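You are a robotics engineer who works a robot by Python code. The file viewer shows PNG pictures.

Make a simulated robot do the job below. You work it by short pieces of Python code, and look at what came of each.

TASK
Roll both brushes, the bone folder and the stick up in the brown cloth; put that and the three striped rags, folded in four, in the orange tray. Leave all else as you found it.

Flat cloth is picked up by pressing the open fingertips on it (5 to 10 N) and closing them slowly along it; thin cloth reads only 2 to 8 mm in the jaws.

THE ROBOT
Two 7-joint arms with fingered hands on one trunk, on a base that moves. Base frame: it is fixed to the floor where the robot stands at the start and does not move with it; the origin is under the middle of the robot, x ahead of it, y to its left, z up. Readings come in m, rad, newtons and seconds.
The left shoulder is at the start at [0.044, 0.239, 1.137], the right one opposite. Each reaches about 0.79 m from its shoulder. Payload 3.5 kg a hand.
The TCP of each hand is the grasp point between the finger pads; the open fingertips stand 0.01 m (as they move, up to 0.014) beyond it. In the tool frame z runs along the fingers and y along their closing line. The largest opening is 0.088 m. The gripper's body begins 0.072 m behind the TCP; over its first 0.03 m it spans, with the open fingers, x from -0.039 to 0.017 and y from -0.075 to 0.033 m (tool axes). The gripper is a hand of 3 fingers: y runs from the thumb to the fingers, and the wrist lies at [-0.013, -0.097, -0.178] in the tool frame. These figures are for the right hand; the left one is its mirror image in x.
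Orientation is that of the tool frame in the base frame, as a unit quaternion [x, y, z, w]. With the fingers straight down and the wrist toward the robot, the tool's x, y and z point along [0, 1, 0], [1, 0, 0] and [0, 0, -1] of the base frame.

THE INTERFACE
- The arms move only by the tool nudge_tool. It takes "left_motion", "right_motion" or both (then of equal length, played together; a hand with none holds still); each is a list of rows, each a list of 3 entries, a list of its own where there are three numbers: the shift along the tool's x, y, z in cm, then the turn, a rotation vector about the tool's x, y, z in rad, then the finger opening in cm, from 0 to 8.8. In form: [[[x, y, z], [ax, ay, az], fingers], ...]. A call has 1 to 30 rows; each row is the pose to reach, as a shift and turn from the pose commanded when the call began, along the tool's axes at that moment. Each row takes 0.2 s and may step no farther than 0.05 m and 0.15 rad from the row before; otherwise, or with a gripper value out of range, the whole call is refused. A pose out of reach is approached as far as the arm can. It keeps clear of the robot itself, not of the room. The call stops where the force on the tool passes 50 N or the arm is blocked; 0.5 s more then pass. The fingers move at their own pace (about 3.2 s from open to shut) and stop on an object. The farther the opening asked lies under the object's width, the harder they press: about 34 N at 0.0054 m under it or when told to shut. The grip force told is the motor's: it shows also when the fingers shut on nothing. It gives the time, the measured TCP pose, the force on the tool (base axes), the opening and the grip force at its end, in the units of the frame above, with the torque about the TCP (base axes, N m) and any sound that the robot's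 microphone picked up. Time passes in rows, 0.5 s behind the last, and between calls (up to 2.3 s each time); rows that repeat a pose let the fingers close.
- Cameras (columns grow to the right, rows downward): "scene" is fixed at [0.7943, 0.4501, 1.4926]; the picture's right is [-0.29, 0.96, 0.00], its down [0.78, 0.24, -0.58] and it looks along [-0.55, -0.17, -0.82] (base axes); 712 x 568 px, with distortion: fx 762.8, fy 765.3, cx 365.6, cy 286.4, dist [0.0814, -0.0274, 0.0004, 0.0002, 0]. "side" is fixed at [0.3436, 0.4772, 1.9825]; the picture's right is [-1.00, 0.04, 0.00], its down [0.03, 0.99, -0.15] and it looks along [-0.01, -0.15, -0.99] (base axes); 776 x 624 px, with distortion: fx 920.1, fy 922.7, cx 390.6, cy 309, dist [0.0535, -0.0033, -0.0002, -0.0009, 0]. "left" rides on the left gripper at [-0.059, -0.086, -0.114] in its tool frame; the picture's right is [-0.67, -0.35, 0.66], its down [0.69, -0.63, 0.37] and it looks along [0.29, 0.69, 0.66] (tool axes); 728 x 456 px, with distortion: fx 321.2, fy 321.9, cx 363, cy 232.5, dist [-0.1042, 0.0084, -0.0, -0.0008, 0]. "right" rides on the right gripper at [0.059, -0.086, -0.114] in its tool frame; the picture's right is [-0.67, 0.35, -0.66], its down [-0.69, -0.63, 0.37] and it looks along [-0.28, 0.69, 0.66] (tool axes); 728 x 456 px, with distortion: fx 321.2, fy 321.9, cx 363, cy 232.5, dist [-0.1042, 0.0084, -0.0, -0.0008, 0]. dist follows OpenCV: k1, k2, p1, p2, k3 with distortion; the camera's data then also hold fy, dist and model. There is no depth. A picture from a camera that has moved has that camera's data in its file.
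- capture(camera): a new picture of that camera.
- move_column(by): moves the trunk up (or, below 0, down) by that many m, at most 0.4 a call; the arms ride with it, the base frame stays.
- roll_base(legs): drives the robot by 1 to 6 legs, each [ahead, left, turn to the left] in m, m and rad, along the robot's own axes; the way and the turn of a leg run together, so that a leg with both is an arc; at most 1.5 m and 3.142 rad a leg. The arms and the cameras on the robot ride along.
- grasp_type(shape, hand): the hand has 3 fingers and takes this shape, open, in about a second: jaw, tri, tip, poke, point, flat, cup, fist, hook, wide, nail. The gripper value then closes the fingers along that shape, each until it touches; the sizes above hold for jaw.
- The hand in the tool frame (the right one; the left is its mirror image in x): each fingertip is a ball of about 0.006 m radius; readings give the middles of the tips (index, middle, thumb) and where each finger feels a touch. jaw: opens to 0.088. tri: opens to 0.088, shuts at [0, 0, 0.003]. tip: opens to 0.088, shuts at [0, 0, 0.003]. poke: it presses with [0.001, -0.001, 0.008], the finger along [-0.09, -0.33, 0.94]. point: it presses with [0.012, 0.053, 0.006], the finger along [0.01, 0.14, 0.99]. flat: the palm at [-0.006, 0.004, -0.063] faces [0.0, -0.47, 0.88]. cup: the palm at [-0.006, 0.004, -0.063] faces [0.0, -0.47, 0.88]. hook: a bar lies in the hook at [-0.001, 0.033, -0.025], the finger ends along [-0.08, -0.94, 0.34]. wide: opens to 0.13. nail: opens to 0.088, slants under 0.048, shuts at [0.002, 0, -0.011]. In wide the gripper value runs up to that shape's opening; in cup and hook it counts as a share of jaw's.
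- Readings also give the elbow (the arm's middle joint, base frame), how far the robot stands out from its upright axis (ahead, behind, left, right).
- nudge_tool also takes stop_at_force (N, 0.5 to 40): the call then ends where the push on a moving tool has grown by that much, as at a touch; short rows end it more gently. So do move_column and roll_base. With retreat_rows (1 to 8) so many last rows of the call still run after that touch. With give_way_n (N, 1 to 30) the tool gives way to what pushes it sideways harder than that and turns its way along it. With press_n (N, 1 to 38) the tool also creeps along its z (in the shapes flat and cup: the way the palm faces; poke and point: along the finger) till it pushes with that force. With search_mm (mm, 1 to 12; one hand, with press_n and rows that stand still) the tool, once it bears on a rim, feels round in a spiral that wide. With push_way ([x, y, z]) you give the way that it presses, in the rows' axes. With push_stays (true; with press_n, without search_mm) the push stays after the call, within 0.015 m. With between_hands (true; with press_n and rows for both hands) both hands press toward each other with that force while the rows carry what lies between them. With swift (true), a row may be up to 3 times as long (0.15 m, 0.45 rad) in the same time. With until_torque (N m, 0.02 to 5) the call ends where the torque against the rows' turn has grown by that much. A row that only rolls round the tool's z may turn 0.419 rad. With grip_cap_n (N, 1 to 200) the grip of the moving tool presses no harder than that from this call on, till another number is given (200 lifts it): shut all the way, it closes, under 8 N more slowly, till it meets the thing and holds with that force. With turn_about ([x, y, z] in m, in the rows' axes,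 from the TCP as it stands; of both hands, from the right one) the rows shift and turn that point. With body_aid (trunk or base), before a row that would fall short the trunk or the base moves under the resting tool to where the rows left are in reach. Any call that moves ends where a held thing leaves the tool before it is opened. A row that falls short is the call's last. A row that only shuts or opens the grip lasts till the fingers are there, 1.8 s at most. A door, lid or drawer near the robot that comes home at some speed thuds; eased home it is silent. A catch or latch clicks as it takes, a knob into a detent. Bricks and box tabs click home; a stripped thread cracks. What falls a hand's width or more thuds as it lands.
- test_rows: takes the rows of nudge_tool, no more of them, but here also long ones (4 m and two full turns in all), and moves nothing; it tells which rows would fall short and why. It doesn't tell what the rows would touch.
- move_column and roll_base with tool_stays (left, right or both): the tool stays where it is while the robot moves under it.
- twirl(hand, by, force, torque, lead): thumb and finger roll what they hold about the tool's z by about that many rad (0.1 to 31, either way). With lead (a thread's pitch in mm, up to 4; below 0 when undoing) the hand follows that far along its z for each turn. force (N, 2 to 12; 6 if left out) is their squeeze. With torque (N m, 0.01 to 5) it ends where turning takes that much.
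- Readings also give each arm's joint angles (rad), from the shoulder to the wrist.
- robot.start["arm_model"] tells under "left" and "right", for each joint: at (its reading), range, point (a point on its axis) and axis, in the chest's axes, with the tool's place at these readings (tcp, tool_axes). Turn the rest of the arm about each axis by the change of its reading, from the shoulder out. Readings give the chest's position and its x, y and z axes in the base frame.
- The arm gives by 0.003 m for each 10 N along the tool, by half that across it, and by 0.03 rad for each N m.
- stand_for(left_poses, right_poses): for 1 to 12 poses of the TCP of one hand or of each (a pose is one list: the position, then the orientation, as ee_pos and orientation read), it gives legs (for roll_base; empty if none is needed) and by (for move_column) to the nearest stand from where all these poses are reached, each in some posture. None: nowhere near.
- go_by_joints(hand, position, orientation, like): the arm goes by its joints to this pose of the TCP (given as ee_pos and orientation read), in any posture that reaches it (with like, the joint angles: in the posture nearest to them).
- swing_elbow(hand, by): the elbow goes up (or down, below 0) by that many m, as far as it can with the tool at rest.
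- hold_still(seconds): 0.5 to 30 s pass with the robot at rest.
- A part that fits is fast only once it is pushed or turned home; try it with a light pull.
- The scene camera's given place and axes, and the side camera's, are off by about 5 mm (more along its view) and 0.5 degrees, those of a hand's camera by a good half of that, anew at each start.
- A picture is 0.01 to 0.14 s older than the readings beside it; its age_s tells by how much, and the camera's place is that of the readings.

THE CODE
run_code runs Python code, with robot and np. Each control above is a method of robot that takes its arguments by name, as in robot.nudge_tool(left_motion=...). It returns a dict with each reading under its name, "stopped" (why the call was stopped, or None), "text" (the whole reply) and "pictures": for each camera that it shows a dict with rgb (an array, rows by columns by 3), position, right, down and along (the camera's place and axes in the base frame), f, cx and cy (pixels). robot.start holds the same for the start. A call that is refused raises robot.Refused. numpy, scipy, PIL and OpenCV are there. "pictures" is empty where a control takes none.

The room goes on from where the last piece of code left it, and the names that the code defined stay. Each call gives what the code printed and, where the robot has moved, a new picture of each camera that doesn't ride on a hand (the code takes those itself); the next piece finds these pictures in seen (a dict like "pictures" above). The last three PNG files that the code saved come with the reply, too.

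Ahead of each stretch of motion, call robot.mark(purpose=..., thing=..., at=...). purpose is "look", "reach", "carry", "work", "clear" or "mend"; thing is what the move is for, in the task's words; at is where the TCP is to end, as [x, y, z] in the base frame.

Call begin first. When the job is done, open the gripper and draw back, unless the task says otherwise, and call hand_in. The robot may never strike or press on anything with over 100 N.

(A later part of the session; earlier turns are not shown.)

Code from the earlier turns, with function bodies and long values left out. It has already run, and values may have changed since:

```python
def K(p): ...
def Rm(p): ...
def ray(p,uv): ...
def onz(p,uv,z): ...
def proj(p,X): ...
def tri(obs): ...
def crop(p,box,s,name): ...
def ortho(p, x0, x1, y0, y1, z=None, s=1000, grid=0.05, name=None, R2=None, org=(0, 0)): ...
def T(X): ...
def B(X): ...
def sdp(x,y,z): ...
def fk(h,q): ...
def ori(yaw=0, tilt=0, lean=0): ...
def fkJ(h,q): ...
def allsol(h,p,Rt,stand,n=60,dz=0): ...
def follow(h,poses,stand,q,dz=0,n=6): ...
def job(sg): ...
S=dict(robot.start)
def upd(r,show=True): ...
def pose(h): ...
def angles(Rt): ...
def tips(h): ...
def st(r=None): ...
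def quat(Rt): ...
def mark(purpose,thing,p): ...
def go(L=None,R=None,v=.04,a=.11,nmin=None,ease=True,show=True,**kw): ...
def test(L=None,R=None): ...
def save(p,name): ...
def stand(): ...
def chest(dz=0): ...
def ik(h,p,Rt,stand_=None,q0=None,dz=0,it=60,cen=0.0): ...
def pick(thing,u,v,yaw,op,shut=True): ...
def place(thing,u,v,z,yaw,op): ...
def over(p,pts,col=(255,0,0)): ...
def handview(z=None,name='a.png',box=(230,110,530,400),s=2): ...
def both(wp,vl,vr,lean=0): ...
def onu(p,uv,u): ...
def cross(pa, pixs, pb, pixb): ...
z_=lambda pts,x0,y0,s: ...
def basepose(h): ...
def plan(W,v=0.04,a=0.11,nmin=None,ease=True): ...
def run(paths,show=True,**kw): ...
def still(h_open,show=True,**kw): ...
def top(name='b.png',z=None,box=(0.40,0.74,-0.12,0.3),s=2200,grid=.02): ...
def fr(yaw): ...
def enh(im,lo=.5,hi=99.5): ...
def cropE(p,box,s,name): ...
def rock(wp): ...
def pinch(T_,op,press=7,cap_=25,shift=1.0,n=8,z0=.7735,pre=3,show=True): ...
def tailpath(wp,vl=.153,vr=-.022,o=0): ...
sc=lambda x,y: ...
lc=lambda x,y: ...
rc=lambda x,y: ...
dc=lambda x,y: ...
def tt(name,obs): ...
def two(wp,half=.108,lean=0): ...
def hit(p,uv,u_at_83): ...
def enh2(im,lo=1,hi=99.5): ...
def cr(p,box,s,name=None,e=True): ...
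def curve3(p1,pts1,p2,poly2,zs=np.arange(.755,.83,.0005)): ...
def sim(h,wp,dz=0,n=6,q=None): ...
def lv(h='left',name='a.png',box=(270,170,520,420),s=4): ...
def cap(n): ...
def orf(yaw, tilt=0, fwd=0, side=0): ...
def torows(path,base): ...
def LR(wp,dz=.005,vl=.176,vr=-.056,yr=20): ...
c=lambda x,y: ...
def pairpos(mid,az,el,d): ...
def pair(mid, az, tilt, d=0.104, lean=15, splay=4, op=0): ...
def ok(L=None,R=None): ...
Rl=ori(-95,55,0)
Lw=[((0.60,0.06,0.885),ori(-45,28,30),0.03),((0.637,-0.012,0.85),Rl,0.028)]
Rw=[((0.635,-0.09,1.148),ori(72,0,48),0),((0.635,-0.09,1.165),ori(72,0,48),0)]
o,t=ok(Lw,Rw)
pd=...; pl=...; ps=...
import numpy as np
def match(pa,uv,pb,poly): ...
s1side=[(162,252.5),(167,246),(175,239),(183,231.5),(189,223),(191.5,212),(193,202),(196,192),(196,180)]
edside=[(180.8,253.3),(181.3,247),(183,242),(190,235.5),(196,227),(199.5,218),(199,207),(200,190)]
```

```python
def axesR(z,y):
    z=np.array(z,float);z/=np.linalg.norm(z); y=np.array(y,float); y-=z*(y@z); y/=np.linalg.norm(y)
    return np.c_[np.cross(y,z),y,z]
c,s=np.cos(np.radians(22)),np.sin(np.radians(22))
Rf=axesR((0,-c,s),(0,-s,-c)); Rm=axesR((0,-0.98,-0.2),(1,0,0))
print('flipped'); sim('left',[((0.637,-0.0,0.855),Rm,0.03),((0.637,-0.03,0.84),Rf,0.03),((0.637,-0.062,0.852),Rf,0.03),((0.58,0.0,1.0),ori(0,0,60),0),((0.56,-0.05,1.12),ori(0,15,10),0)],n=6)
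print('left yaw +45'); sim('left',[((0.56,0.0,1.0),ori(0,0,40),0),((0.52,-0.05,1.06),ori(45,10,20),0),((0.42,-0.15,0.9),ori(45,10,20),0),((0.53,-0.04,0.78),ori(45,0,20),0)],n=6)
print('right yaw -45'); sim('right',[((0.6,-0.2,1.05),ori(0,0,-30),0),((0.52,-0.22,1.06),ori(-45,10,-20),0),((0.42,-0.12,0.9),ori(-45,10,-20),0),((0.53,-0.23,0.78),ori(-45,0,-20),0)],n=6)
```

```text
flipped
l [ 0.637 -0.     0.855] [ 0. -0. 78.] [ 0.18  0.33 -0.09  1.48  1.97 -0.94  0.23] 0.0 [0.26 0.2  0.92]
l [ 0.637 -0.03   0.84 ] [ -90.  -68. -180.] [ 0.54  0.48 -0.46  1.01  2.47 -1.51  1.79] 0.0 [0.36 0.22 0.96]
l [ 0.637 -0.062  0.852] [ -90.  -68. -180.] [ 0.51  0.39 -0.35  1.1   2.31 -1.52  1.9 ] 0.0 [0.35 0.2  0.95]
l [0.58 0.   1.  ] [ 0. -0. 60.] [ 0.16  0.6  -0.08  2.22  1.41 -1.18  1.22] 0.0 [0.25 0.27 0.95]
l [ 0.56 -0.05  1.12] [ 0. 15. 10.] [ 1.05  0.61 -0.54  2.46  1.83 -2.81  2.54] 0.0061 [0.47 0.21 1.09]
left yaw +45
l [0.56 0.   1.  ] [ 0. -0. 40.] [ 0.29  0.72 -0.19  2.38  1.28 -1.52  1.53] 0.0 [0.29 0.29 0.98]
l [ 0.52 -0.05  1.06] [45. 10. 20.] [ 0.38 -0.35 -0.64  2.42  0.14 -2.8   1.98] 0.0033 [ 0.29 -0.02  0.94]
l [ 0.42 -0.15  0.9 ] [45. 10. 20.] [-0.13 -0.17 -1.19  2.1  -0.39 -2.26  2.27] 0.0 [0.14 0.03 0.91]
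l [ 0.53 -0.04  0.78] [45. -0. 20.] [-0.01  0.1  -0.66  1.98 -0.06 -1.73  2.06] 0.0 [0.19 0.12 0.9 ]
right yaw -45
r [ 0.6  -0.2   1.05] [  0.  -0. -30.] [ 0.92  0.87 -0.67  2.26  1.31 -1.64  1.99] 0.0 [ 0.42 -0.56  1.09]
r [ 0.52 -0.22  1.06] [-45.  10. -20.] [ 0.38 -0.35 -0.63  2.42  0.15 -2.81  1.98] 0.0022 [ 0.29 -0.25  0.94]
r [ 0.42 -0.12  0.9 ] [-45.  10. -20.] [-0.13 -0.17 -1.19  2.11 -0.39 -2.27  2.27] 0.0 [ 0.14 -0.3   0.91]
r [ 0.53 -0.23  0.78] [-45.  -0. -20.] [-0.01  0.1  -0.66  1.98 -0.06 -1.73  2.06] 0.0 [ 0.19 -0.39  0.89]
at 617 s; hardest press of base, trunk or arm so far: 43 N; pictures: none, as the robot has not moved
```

```python
Lw=[((0.637,-0.005,0.855),Rm,0.03),((0.638,-0.022,0.842),Rf,0.03)]
o,t=ok(Lw,None); print(o,t[:250])
if o:
    mark('reach','grey rag, lowest corner',(0.638,-0.062,0.852))
    go(L=Lw,v=0.03,a=0.14)
    print(T(S['left_elbow'])); print(tips('left'))
    pl=cap('left');pd=cap('side');ps=cap('scene')
    cr(pl,(250,130,560,420),3.4,'a.png'); cr(pd,(110,180,270,340),6,'b.png'); cr(ps,(100,400,300,568),5,'c.png')
```

```text
True every row is in reach
left fingertips at the last pose, as now bent (base frame): [[0.598, 0.24, 0.825], [0.585, 0.234, 0.825], [0.586, 0.252, 0.863]]
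t 623.8 stopped: None []
  l [ 0.6381 -0.0214  0.8414] [-89.7 -68.2 179.6] w 0.0283 g 0.0 F [1.5 2.3 5.6] q [ 0.56  0.56 -0.58  1.04  2.58 -1.44  1.74]
  r [ 0.6352 -0.0904  1.1647] [72.3 -0.  48.3] w 0.0 g 28.1 F [-2.8  2.5  2.6] q [ 1.53  0.56 -0.94  2.03  1.28 -1.83  0.67]
[0.3631 0.2355 0.976 ]
[[ 0.6433 -0.033   0.8244]
 [ 0.6295 -0.0329  0.8236]
 [ 0.6373 -0.0155  0.8634]]
at 624 s; hardest press of base, trunk or arm so far: 43 N; pictures: scene, side, a.png, b.png, c.png
```

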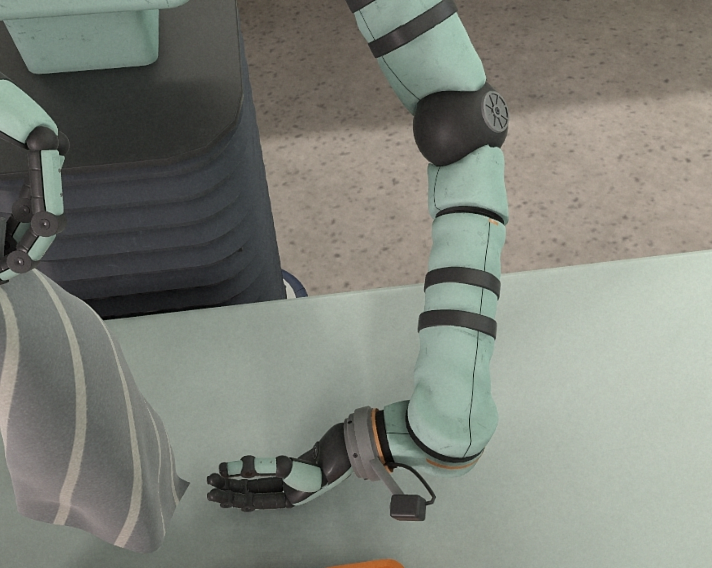

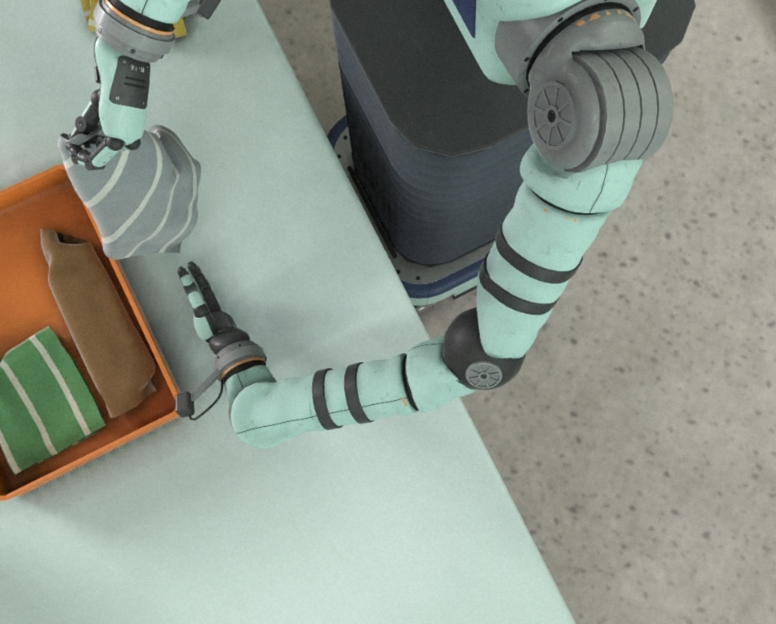

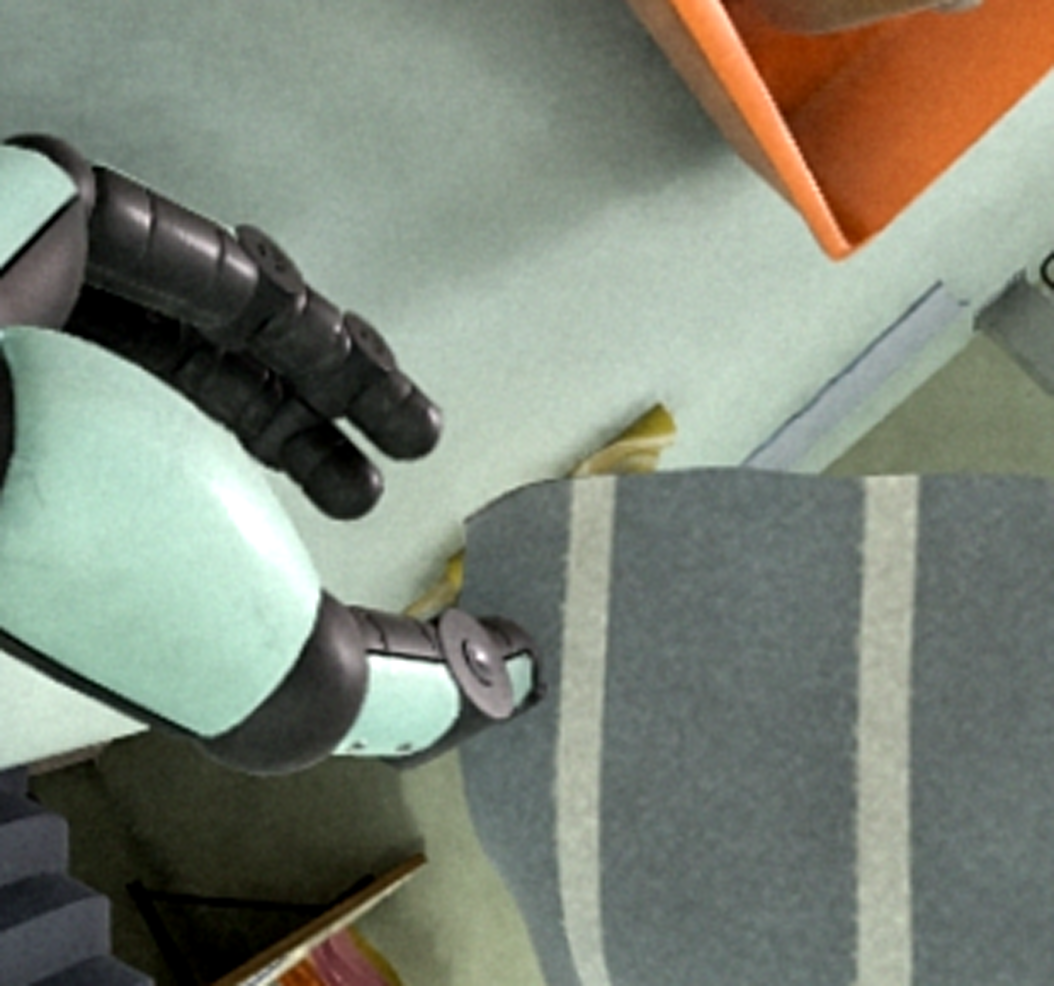

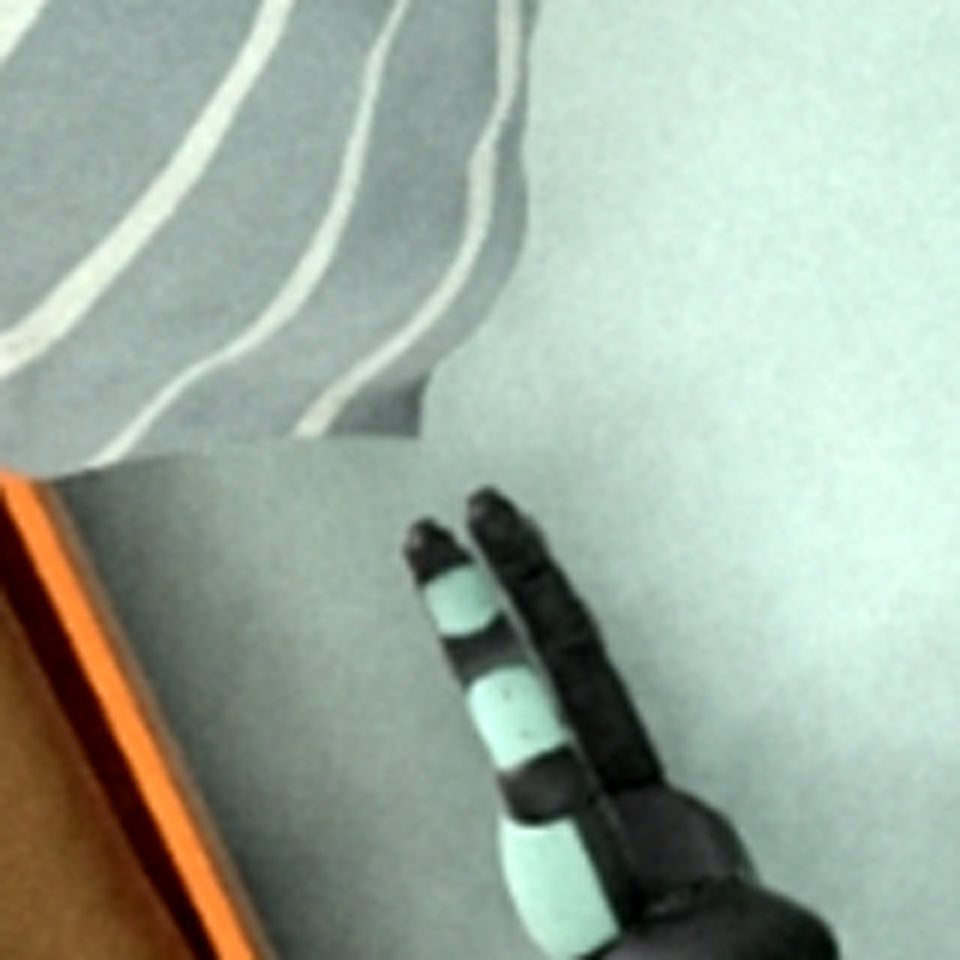

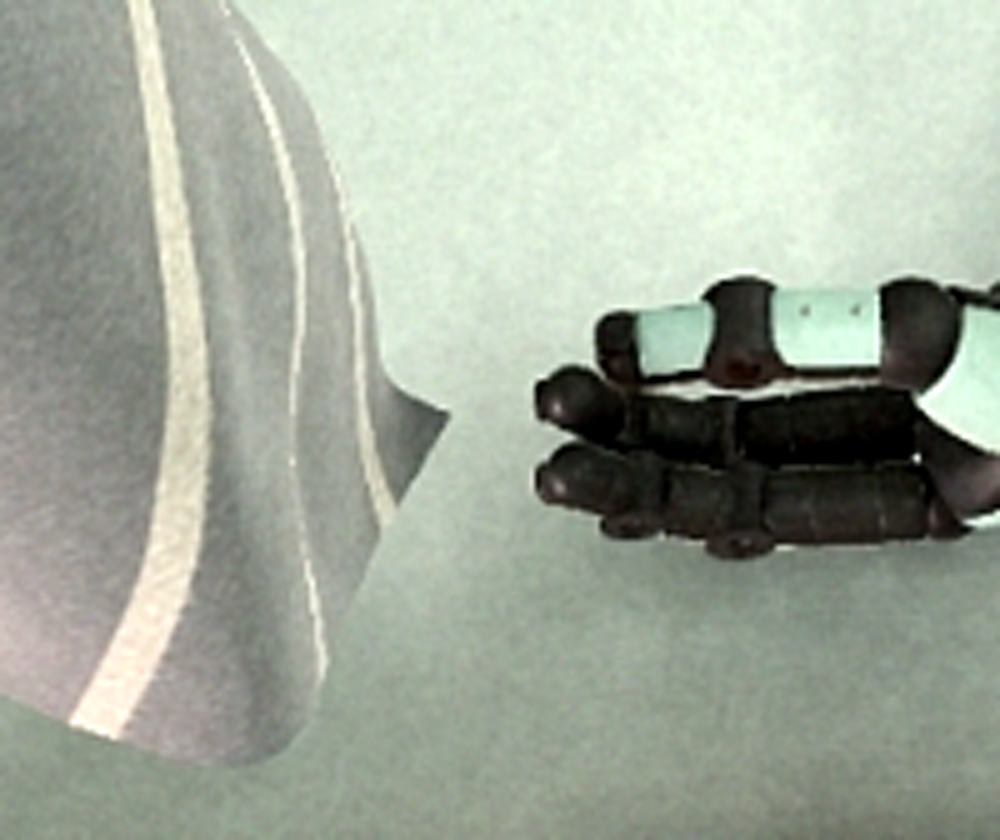

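```python
tt('D',[(pl,(387,283.5)),(pd,(180,253)),(ps,(190.2,482.6))])
go(L=[((0.6385,-0.064,0.844),Rf,0.03)],v=0.015,show=False)
go(L=[((0.6385,-0.066,0.851),Rf,0.012)],nmin=4,show=False,grip_cap_n=28)
still({'left':[0,0]},grip_cap_n=28)
pl=cap('left');pd=cap('side');ps=cap('scene')
cr(pl,(250,130,560,420),3.4,'a.png'); cr(pd,(110,180,270,340),6,'b.png'); cr(ps,(100,400,300,568),5,'c.png')
```

```text
Traceback (most recent call last):
  File "code174", line 1, in <module>
    tt('D',[(pl,(387,283.5)),(pd,(180,253)),(ps,(190.2,482.6))])
    ~~^^^^^^^^^^^^^^^^^^^^^^^^^^^^^^^^^^^^^^^^^^^^^^^^^^^^^^^^^^
  File "code69", line 6, in tt
    X,e=tri([(p,np.array(uv)) for p,uv in obs]);print(name,T(X).round(4),e)
        ~~~^^^^^^^^^^^^^^^^^^^^^^^^^^^^^^^^^^^^
  File "code2", line 23, in tri
    o,d=ray(p,uv);M=np.eye(3)-np.outer(d,d);A+=M;b+=M@o
        ~~~^^^^^^
  File "code2", line 9, in ray
    d=Rm(p).T@np.array([n[0],n[1],1.]); return np.array(p['position'],float),d/np.linalg.norm(d)
      ~~^^^
TypeError: 'numpy.ndarray' object is not callable
at 624 s; hardest press of base, trunk or arm so far: 43 N; pictures: none, as the robot has not moved
```

```python
def Rm(p): return np.array([p['right'],p['down'],p['along']],float)
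tt('D',[(pl,(387,283.5)),(pd,(180,253)),(ps,(190.2,482.6))])
go(L=[((0.6385,-0.064,0.844),Rf,0.03)],v=0.015,show=False)
go(L=[((0.6385,-0.066,0.851),Rf,0.012)],nmin=4,show=False,grip_cap_n=28)
still({'left':[0,0]},grip_cap_n=28)
pl=cap('left');pd=cap('side');ps=cap('scene')
cr(pl,(250,130,560,420),3.4,'a.png'); cr(pd,(110,180,270,340),6,'b.png'); cr(ps,(100,400,300,568),5,'c.png')
```

```text
D [ 0.6336 -0.0517  0.8349] [array([1.5, 0.3]), array([1.4, 0.5]), array([-0.9,  0.9])]
t 628.1 stopped: None []
  l [ 0.6384 -0.0657  0.8509] [ -90.7  -68.  -179. ] w 0.0018 g 28.1 F [2.1 1.8 3.6] q [ 0.56  0.5  -0.58  1.12  2.47 -1.34  1.8 ]
  r [ 0.6349 -0.0905  1.1646] [72.3 -0.  48.3] w 0.0 g 27.3 F [-2.8  2.6  2.5] q [ 1.53  0.56 -0.94  2.03  1.28 -1.83  0.67]
at 629 s; hardest press of base, trunk or arm so far: 43 N; pictures: scene, side, a.png, b.png, c.png
```

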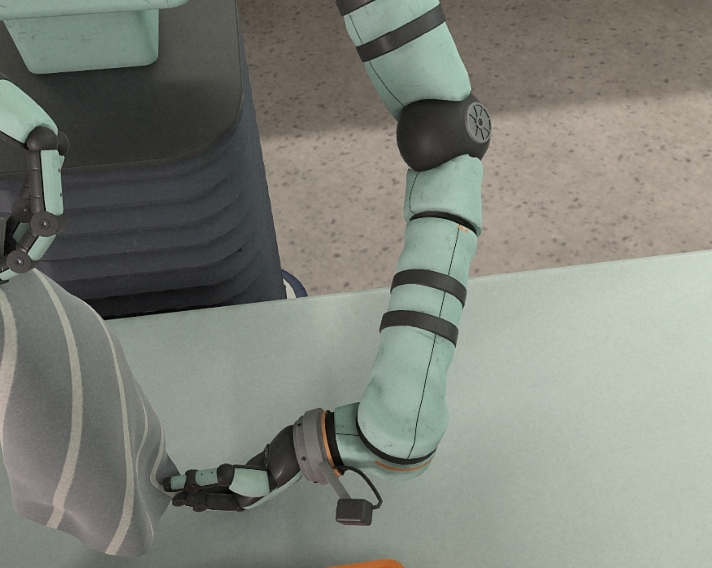

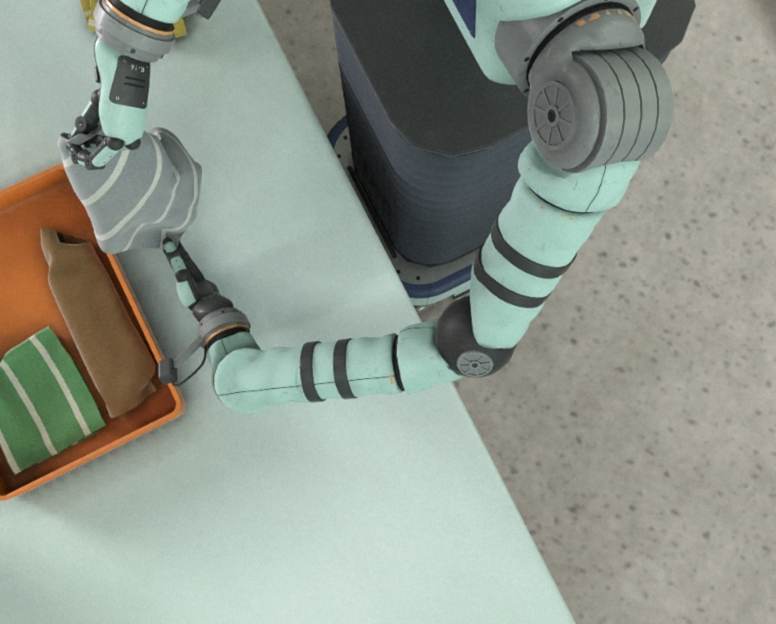

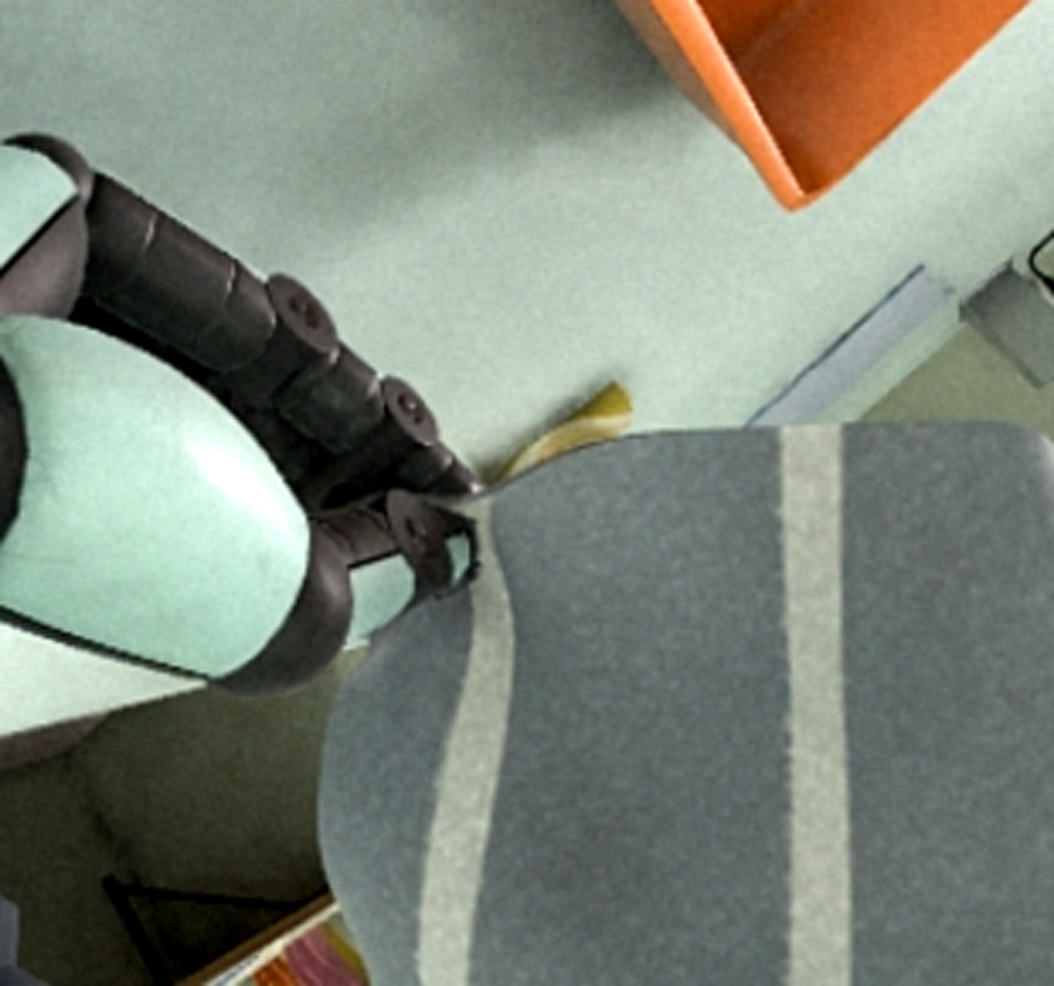

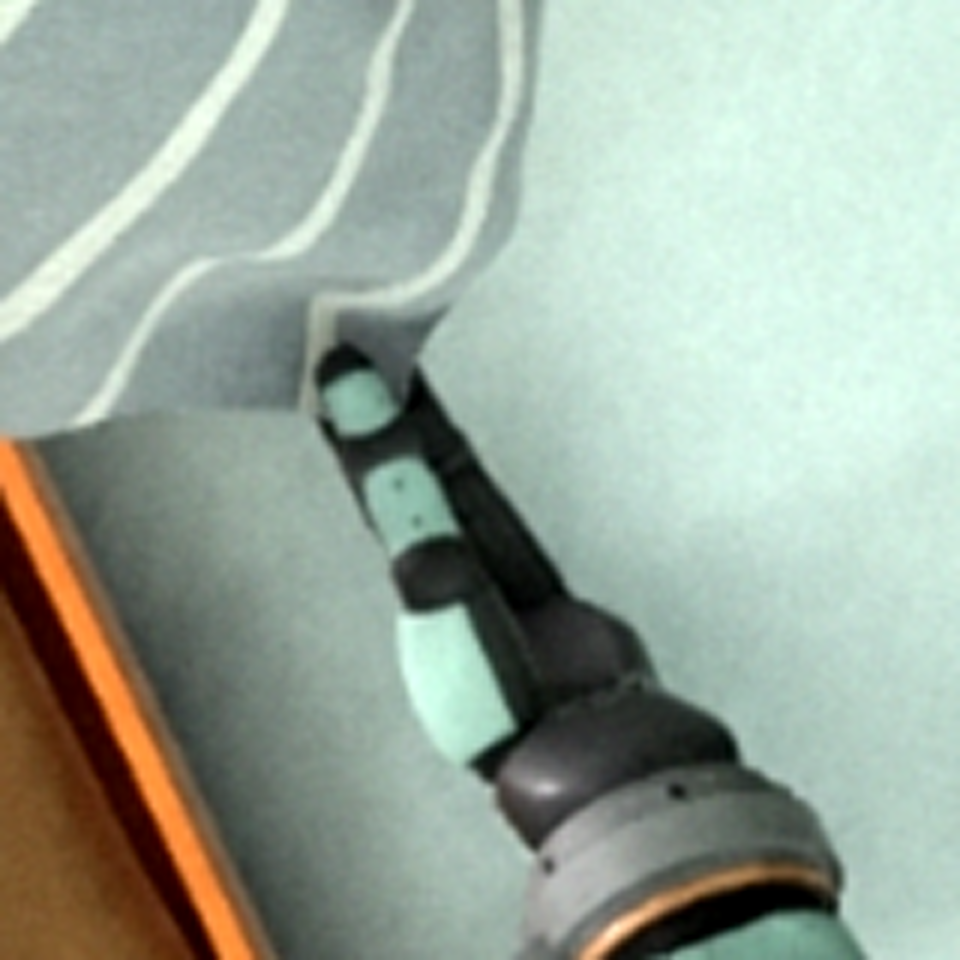

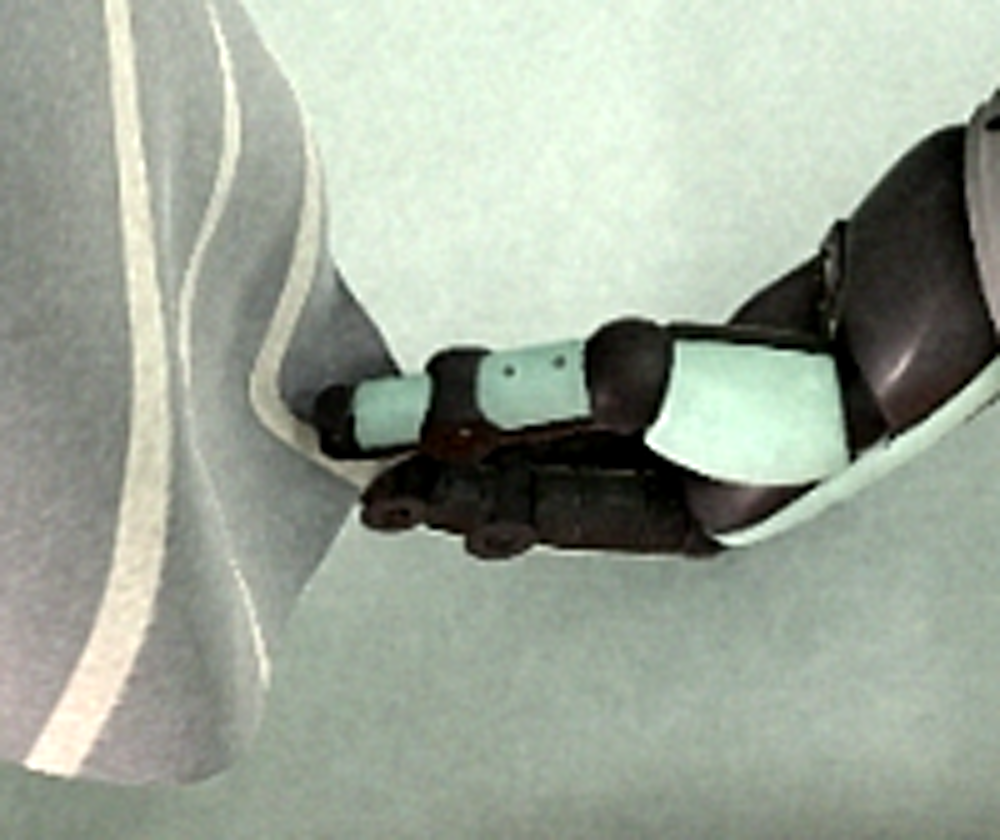

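```python
Rmid=axesR((0,-0.98,-0.05),(0.9,0,-0.43))
Lw=[((0.615,0.0,0.93),Rmid,0),((0.58,0.045,1.05),ori(-10,0,65),0),((0.56,0.0,1.12),ori(-45,12,32),0),((0.56,-0.04,1.135),ori(-65,15,15),0)]
Rw=[((0.625,-0.19,1.14),ori(50,0,25),0),((0.60,-0.255,1.06),ori(25,0,-10),0),((0.58,-0.25,0.97),ori(8,0,-38),0),((0.565,-0.22,0.90),ori(0,0,-52),0)]
for a,b in zip(Lw,Rw): print(round(np.linalg.norm(np.array(a[0])-b[0]),3),end=' ')
print()
sim('left',Lw+[((0.56,-0.04,1.135),ori(-115,15,0),0)],n=5); sim('right',Rw,n=5)
o,t=ok(Lw,Rw); print(o,t[:200])
```

```text
0.283 0.301 0.292 0.296 
l [0.615 0.    0.93 ] [  1. -25.  87.] [ 0.17  0.63 -0.25  1.84  1.73 -0.83  1.19] 0.0 [0.25 0.27 0.95]
l [0.58  0.045 1.05 ] [-10.   0.  65.] [ 0.23  0.91 -0.03  2.08  1.96 -1.06  0.95] 0.0 [0.27 0.34 1.02]
l [0.56 0.   1.12] [-45.  12.  32.] [ 0.71  1.   -0.19  2.09  2.17 -1.44  0.7 ] 0.0 [0.37 0.33 1.09]
l [ 0.56  -0.04   1.135] [-65.  15.  15.] [ 0.91  0.9  -0.31  2.06  2.17 -1.55  0.51] 0.0 [0.42 0.3  1.11]
l [ 0.56  -0.04   1.135] [-115.   15.   -0.] [ 1.1   0.77 -0.43  1.73  2.72 -1.99 -0.16] 0.0 [0.46 0.25 1.12]
r [ 0.625 -0.19   1.14 ] [50. -0. 25.] [ 1.5   0.83 -0.91  2.09  1.63 -1.86  1.06] 0.0 [ 0.49 -0.5   1.23]
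r [ 0.6   -0.255  1.06 ] [ 25.  -0. -10.] [ 1.1   1.11 -0.77  2.19  1.62 -1.48  1.32] 0.0 [ 0.42 -0.59  1.17]
r [ 0.58 -0.25  0.97] [  8.  -0. -38.] [ 0.56  1.06 -0.63  2.23  1.19 -1.    1.47] 0.0 [ 0.34 -0.61  1.07]
r [ 0.565 -0.22   0.9  ] [  0.  -0. -52.] [ 0.26  0.82 -0.61  2.14  0.83 -0.75  1.46] 0.0 [ 0.27 -0.58  0.98]
True every row is in reach
left fingertips at the last pose, as now bent (base frame): [[0.523, 0.191, 1.136], [0.531, 0.2, 1.133], [0.522, 0.199, 1.135]]
right fingertips at the last pose, as now bent (ba
at 629 s; hardest press of base, trunk or arm so far: 43 N; pictures: scene, side
```

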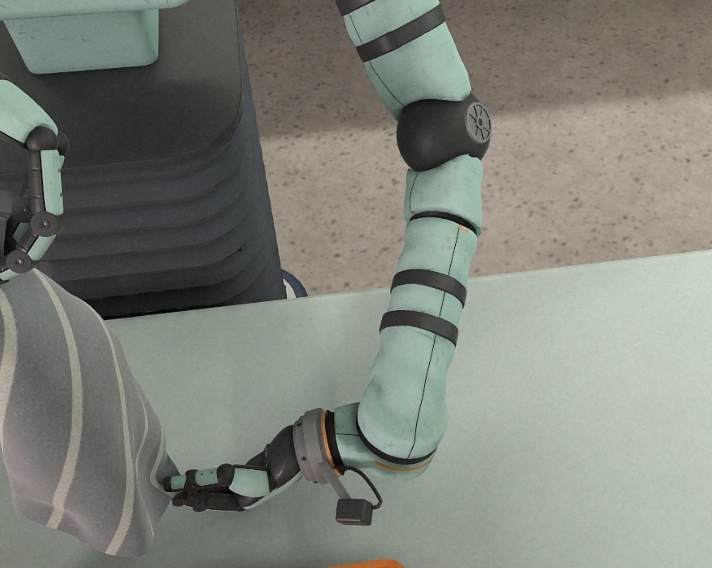

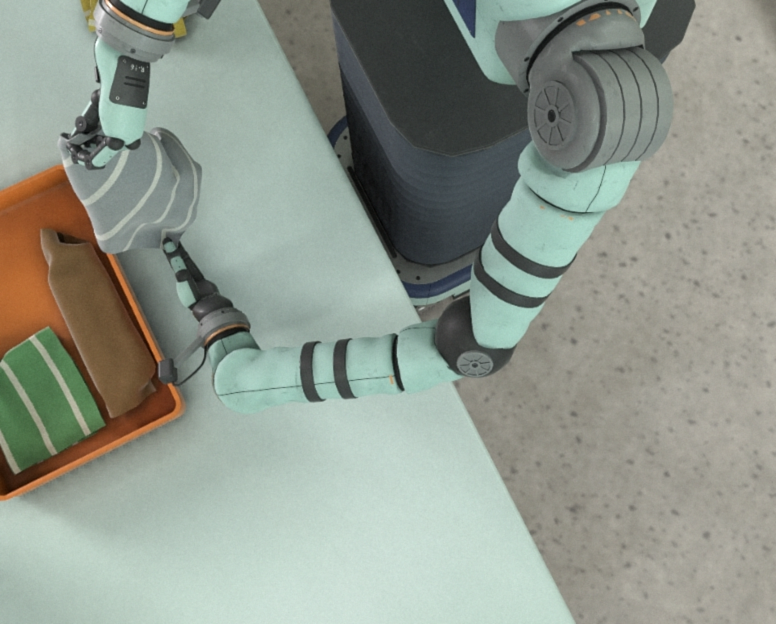

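```python
mark('work','grey rag',Lw[-1][0])
go(L=Lw[:2],R=Rw[:2],v=0.035,a=0.11)
pr=cap('right');pl=cap('left');pd=cap('side');ps=cap('scene')
cr(pl,(200,100,728,456),2,'a.png'); cr(ps,(0,150,400,568),2.4,'b.png'); cr(pr,(0,100,500,456),2,'c.png')
```

```text
t 633.6 stopped: None []
  l [0.5791 0.0446 1.05  ] [-9.8  0.3 65.1] w 0.0003 g 27.8 F [-0.2  1.   1.6] q [ 0.22  0.96 -0.07  2.1   1.96 -0.98  0.93]
  r [ 0.5995 -0.2555  1.06  ] [ 24.9  -0.2 -10.1] w 0.0 g 28.0 F [0.2 0.2 0.9] q [ 1.02  1.05 -0.66  2.19  1.64 -1.59  1.33]
at 635 s; hardest press of base, trunk or arm so far: 43 N; pictures: scene, side, a.png, b.png, c.png
```

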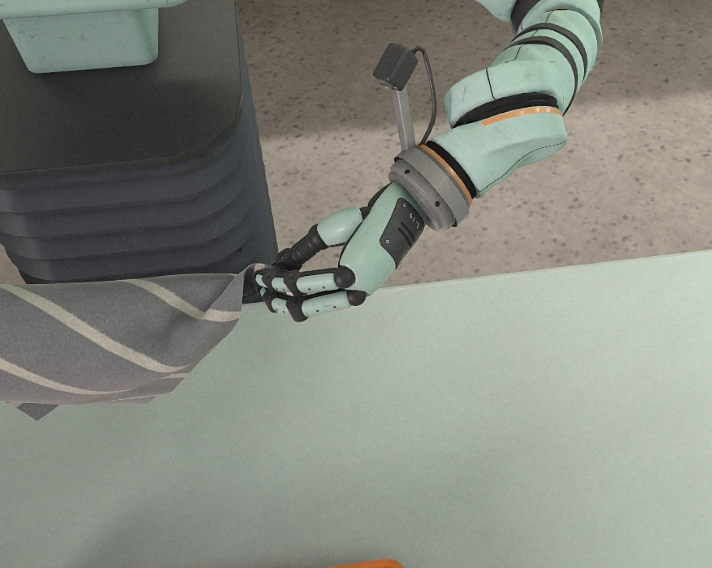

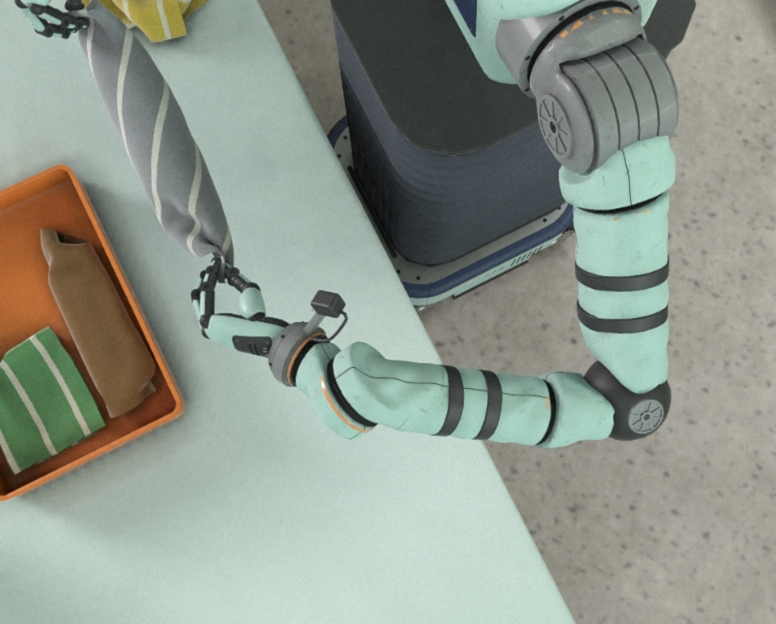

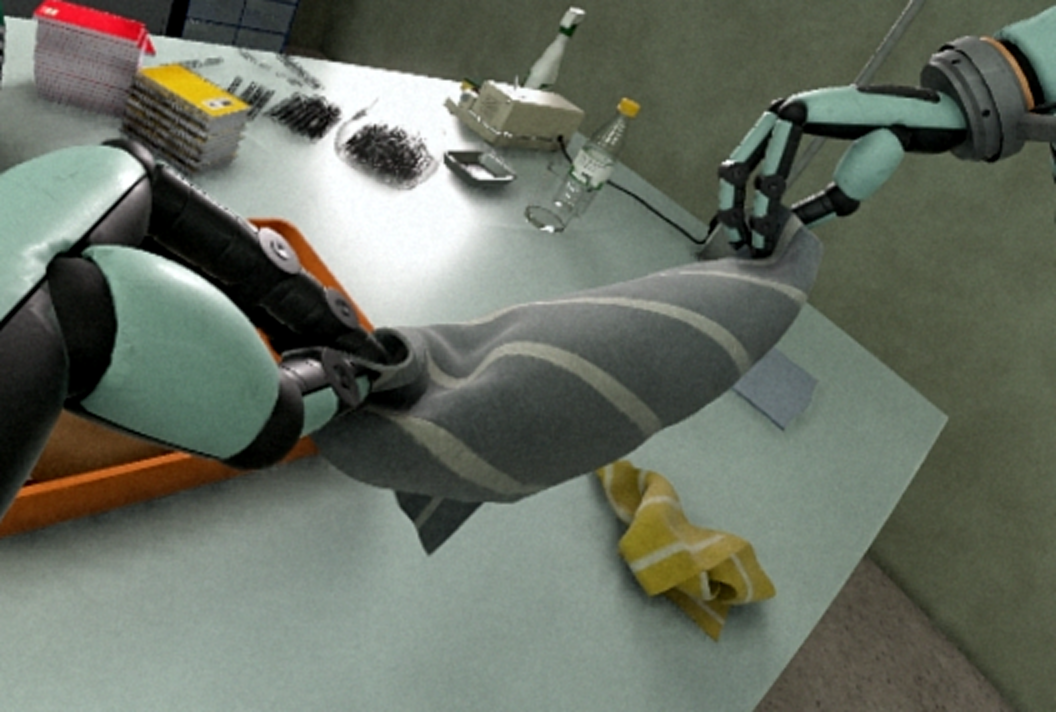

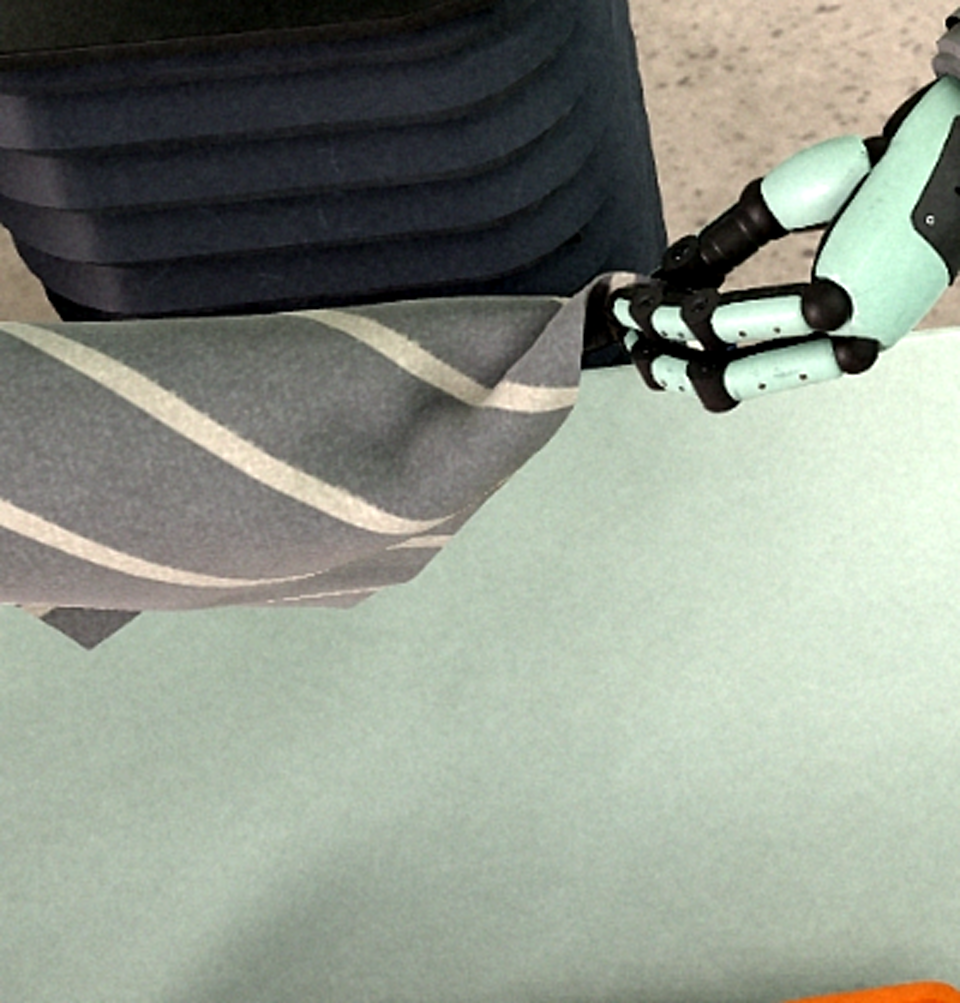

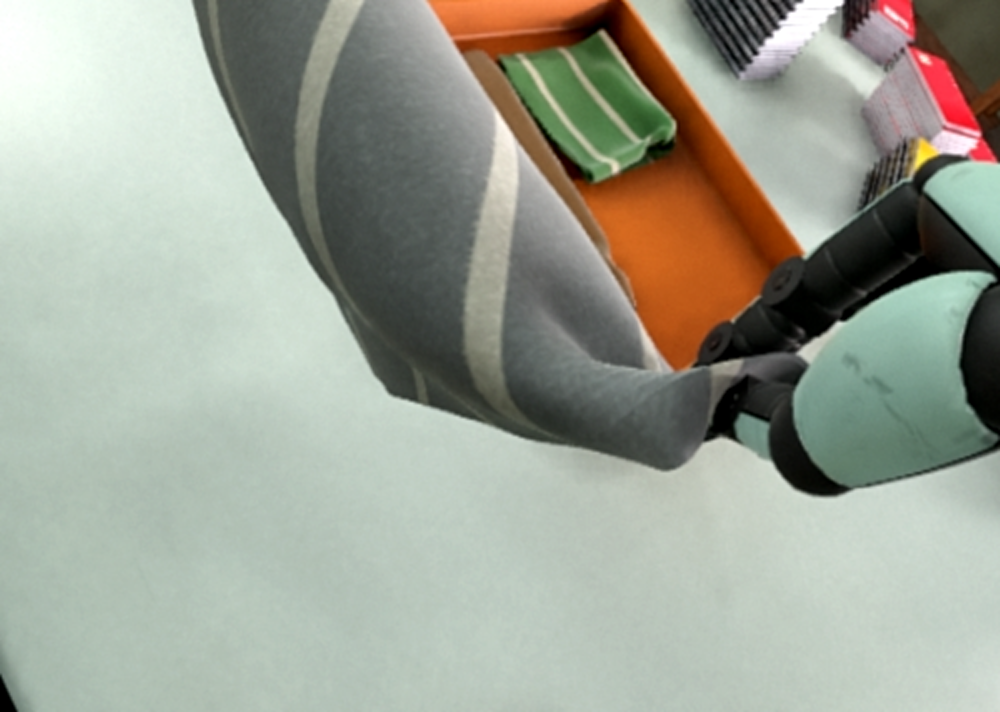

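```python
Lw=[((0.565,0.01,1.11),ori(-25,10,40),0),((0.56,-0.03,1.135),ori(-40,14,22),0)]
Rw=[((0.585,-0.245,0.975),ori(10,0,-35),0),((0.565,-0.21,0.90),ori(0,0,-52),0)]
go(L=Lw,R=Rw,v=0.035,a=0.11)
mark('clear','grey rag',(0.55,-0.25,0.91))
still({'right':[0.032]})
Lw=[((0.56,-0.035,1.14),ori(-60,15,12),0),((0.56,-0.04,1.14),ori(-95,15,0),0)]
Rw=[((0.56,-0.245,0.915),ori(0,0,-52),0.032),((0.55,-0.25,0.92),ori(0,0,-55),0.032)]
mark('work','grey rag',Lw[-1][0])
go(L=Lw,R=Rw,v=0.035,a=0.11)
robot.hold_still(seconds=0.8)
pr=cap('right');pl=cap('left');pd=cap('side');ps=cap('scene')
cr(pl,(200,100,728,456),2,'a.png'); cr(ps,(0,150,400,568),2.4,'b.png'); cr(pr,(0,0,500,456),2,'c.png')
```

```text
t 637.9 stopped: None []
  l [ 0.5602 -0.03    1.135 ] [-40.   13.8  22.2] w 0.0003 g 27.8 F [-0.3  0.3  0.8] q [ 0.86  1.08 -0.34  2.25  1.87 -1.33  0.95]
  r [ 0.5658 -0.2093  0.9003] [  0.2  -0.1 -52.2] w 0.0 g 28.3 F [-0.8 -0.8  0.6] q [ 0.21  0.7  -0.53  2.14  0.89 -0.85  1.37]
t 639.4 stopped: None []
  l [ 0.5601 -0.0299  1.135 ] [-40.   13.9  22.3] w 0.0003 g 28.0 F [-0.4  0.4  0.8] q [ 0.86  1.08 -0.34  2.25  1.87 -1.33  0.95]
  r [ 0.5655 -0.2092  0.9002] [  0.1  -0.2 -52.3] w 0.0347 g 0.1 F [-0.9 -1.3  1.2] q [ 0.21  0.7  -0.53  2.14  0.89 -0.85  1.37]
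t 642.9 stopped: None []
  l [ 0.5596 -0.0395  1.1395] [-94.9  14.6  -0. ] w 0.0003 g 27.8 F [-0.7 -1.3  0.4] q [ 1.03  0.88 -0.38  1.94  2.42 -1.7   0.03]
  r [ 0.5502 -0.2499  0.9204] [ -0.    0.5 -54.7] w 0.0343 g 0.0 F [ 0.1  0.7 -0.3] q [ 0.13  0.86 -0.45  2.21  1.01 -0.73  1.3 ]
at 647 s; hardest press of base, trunk or arm so far: 43 N; pictures: scene, side, a.png, b.png, c.png
```

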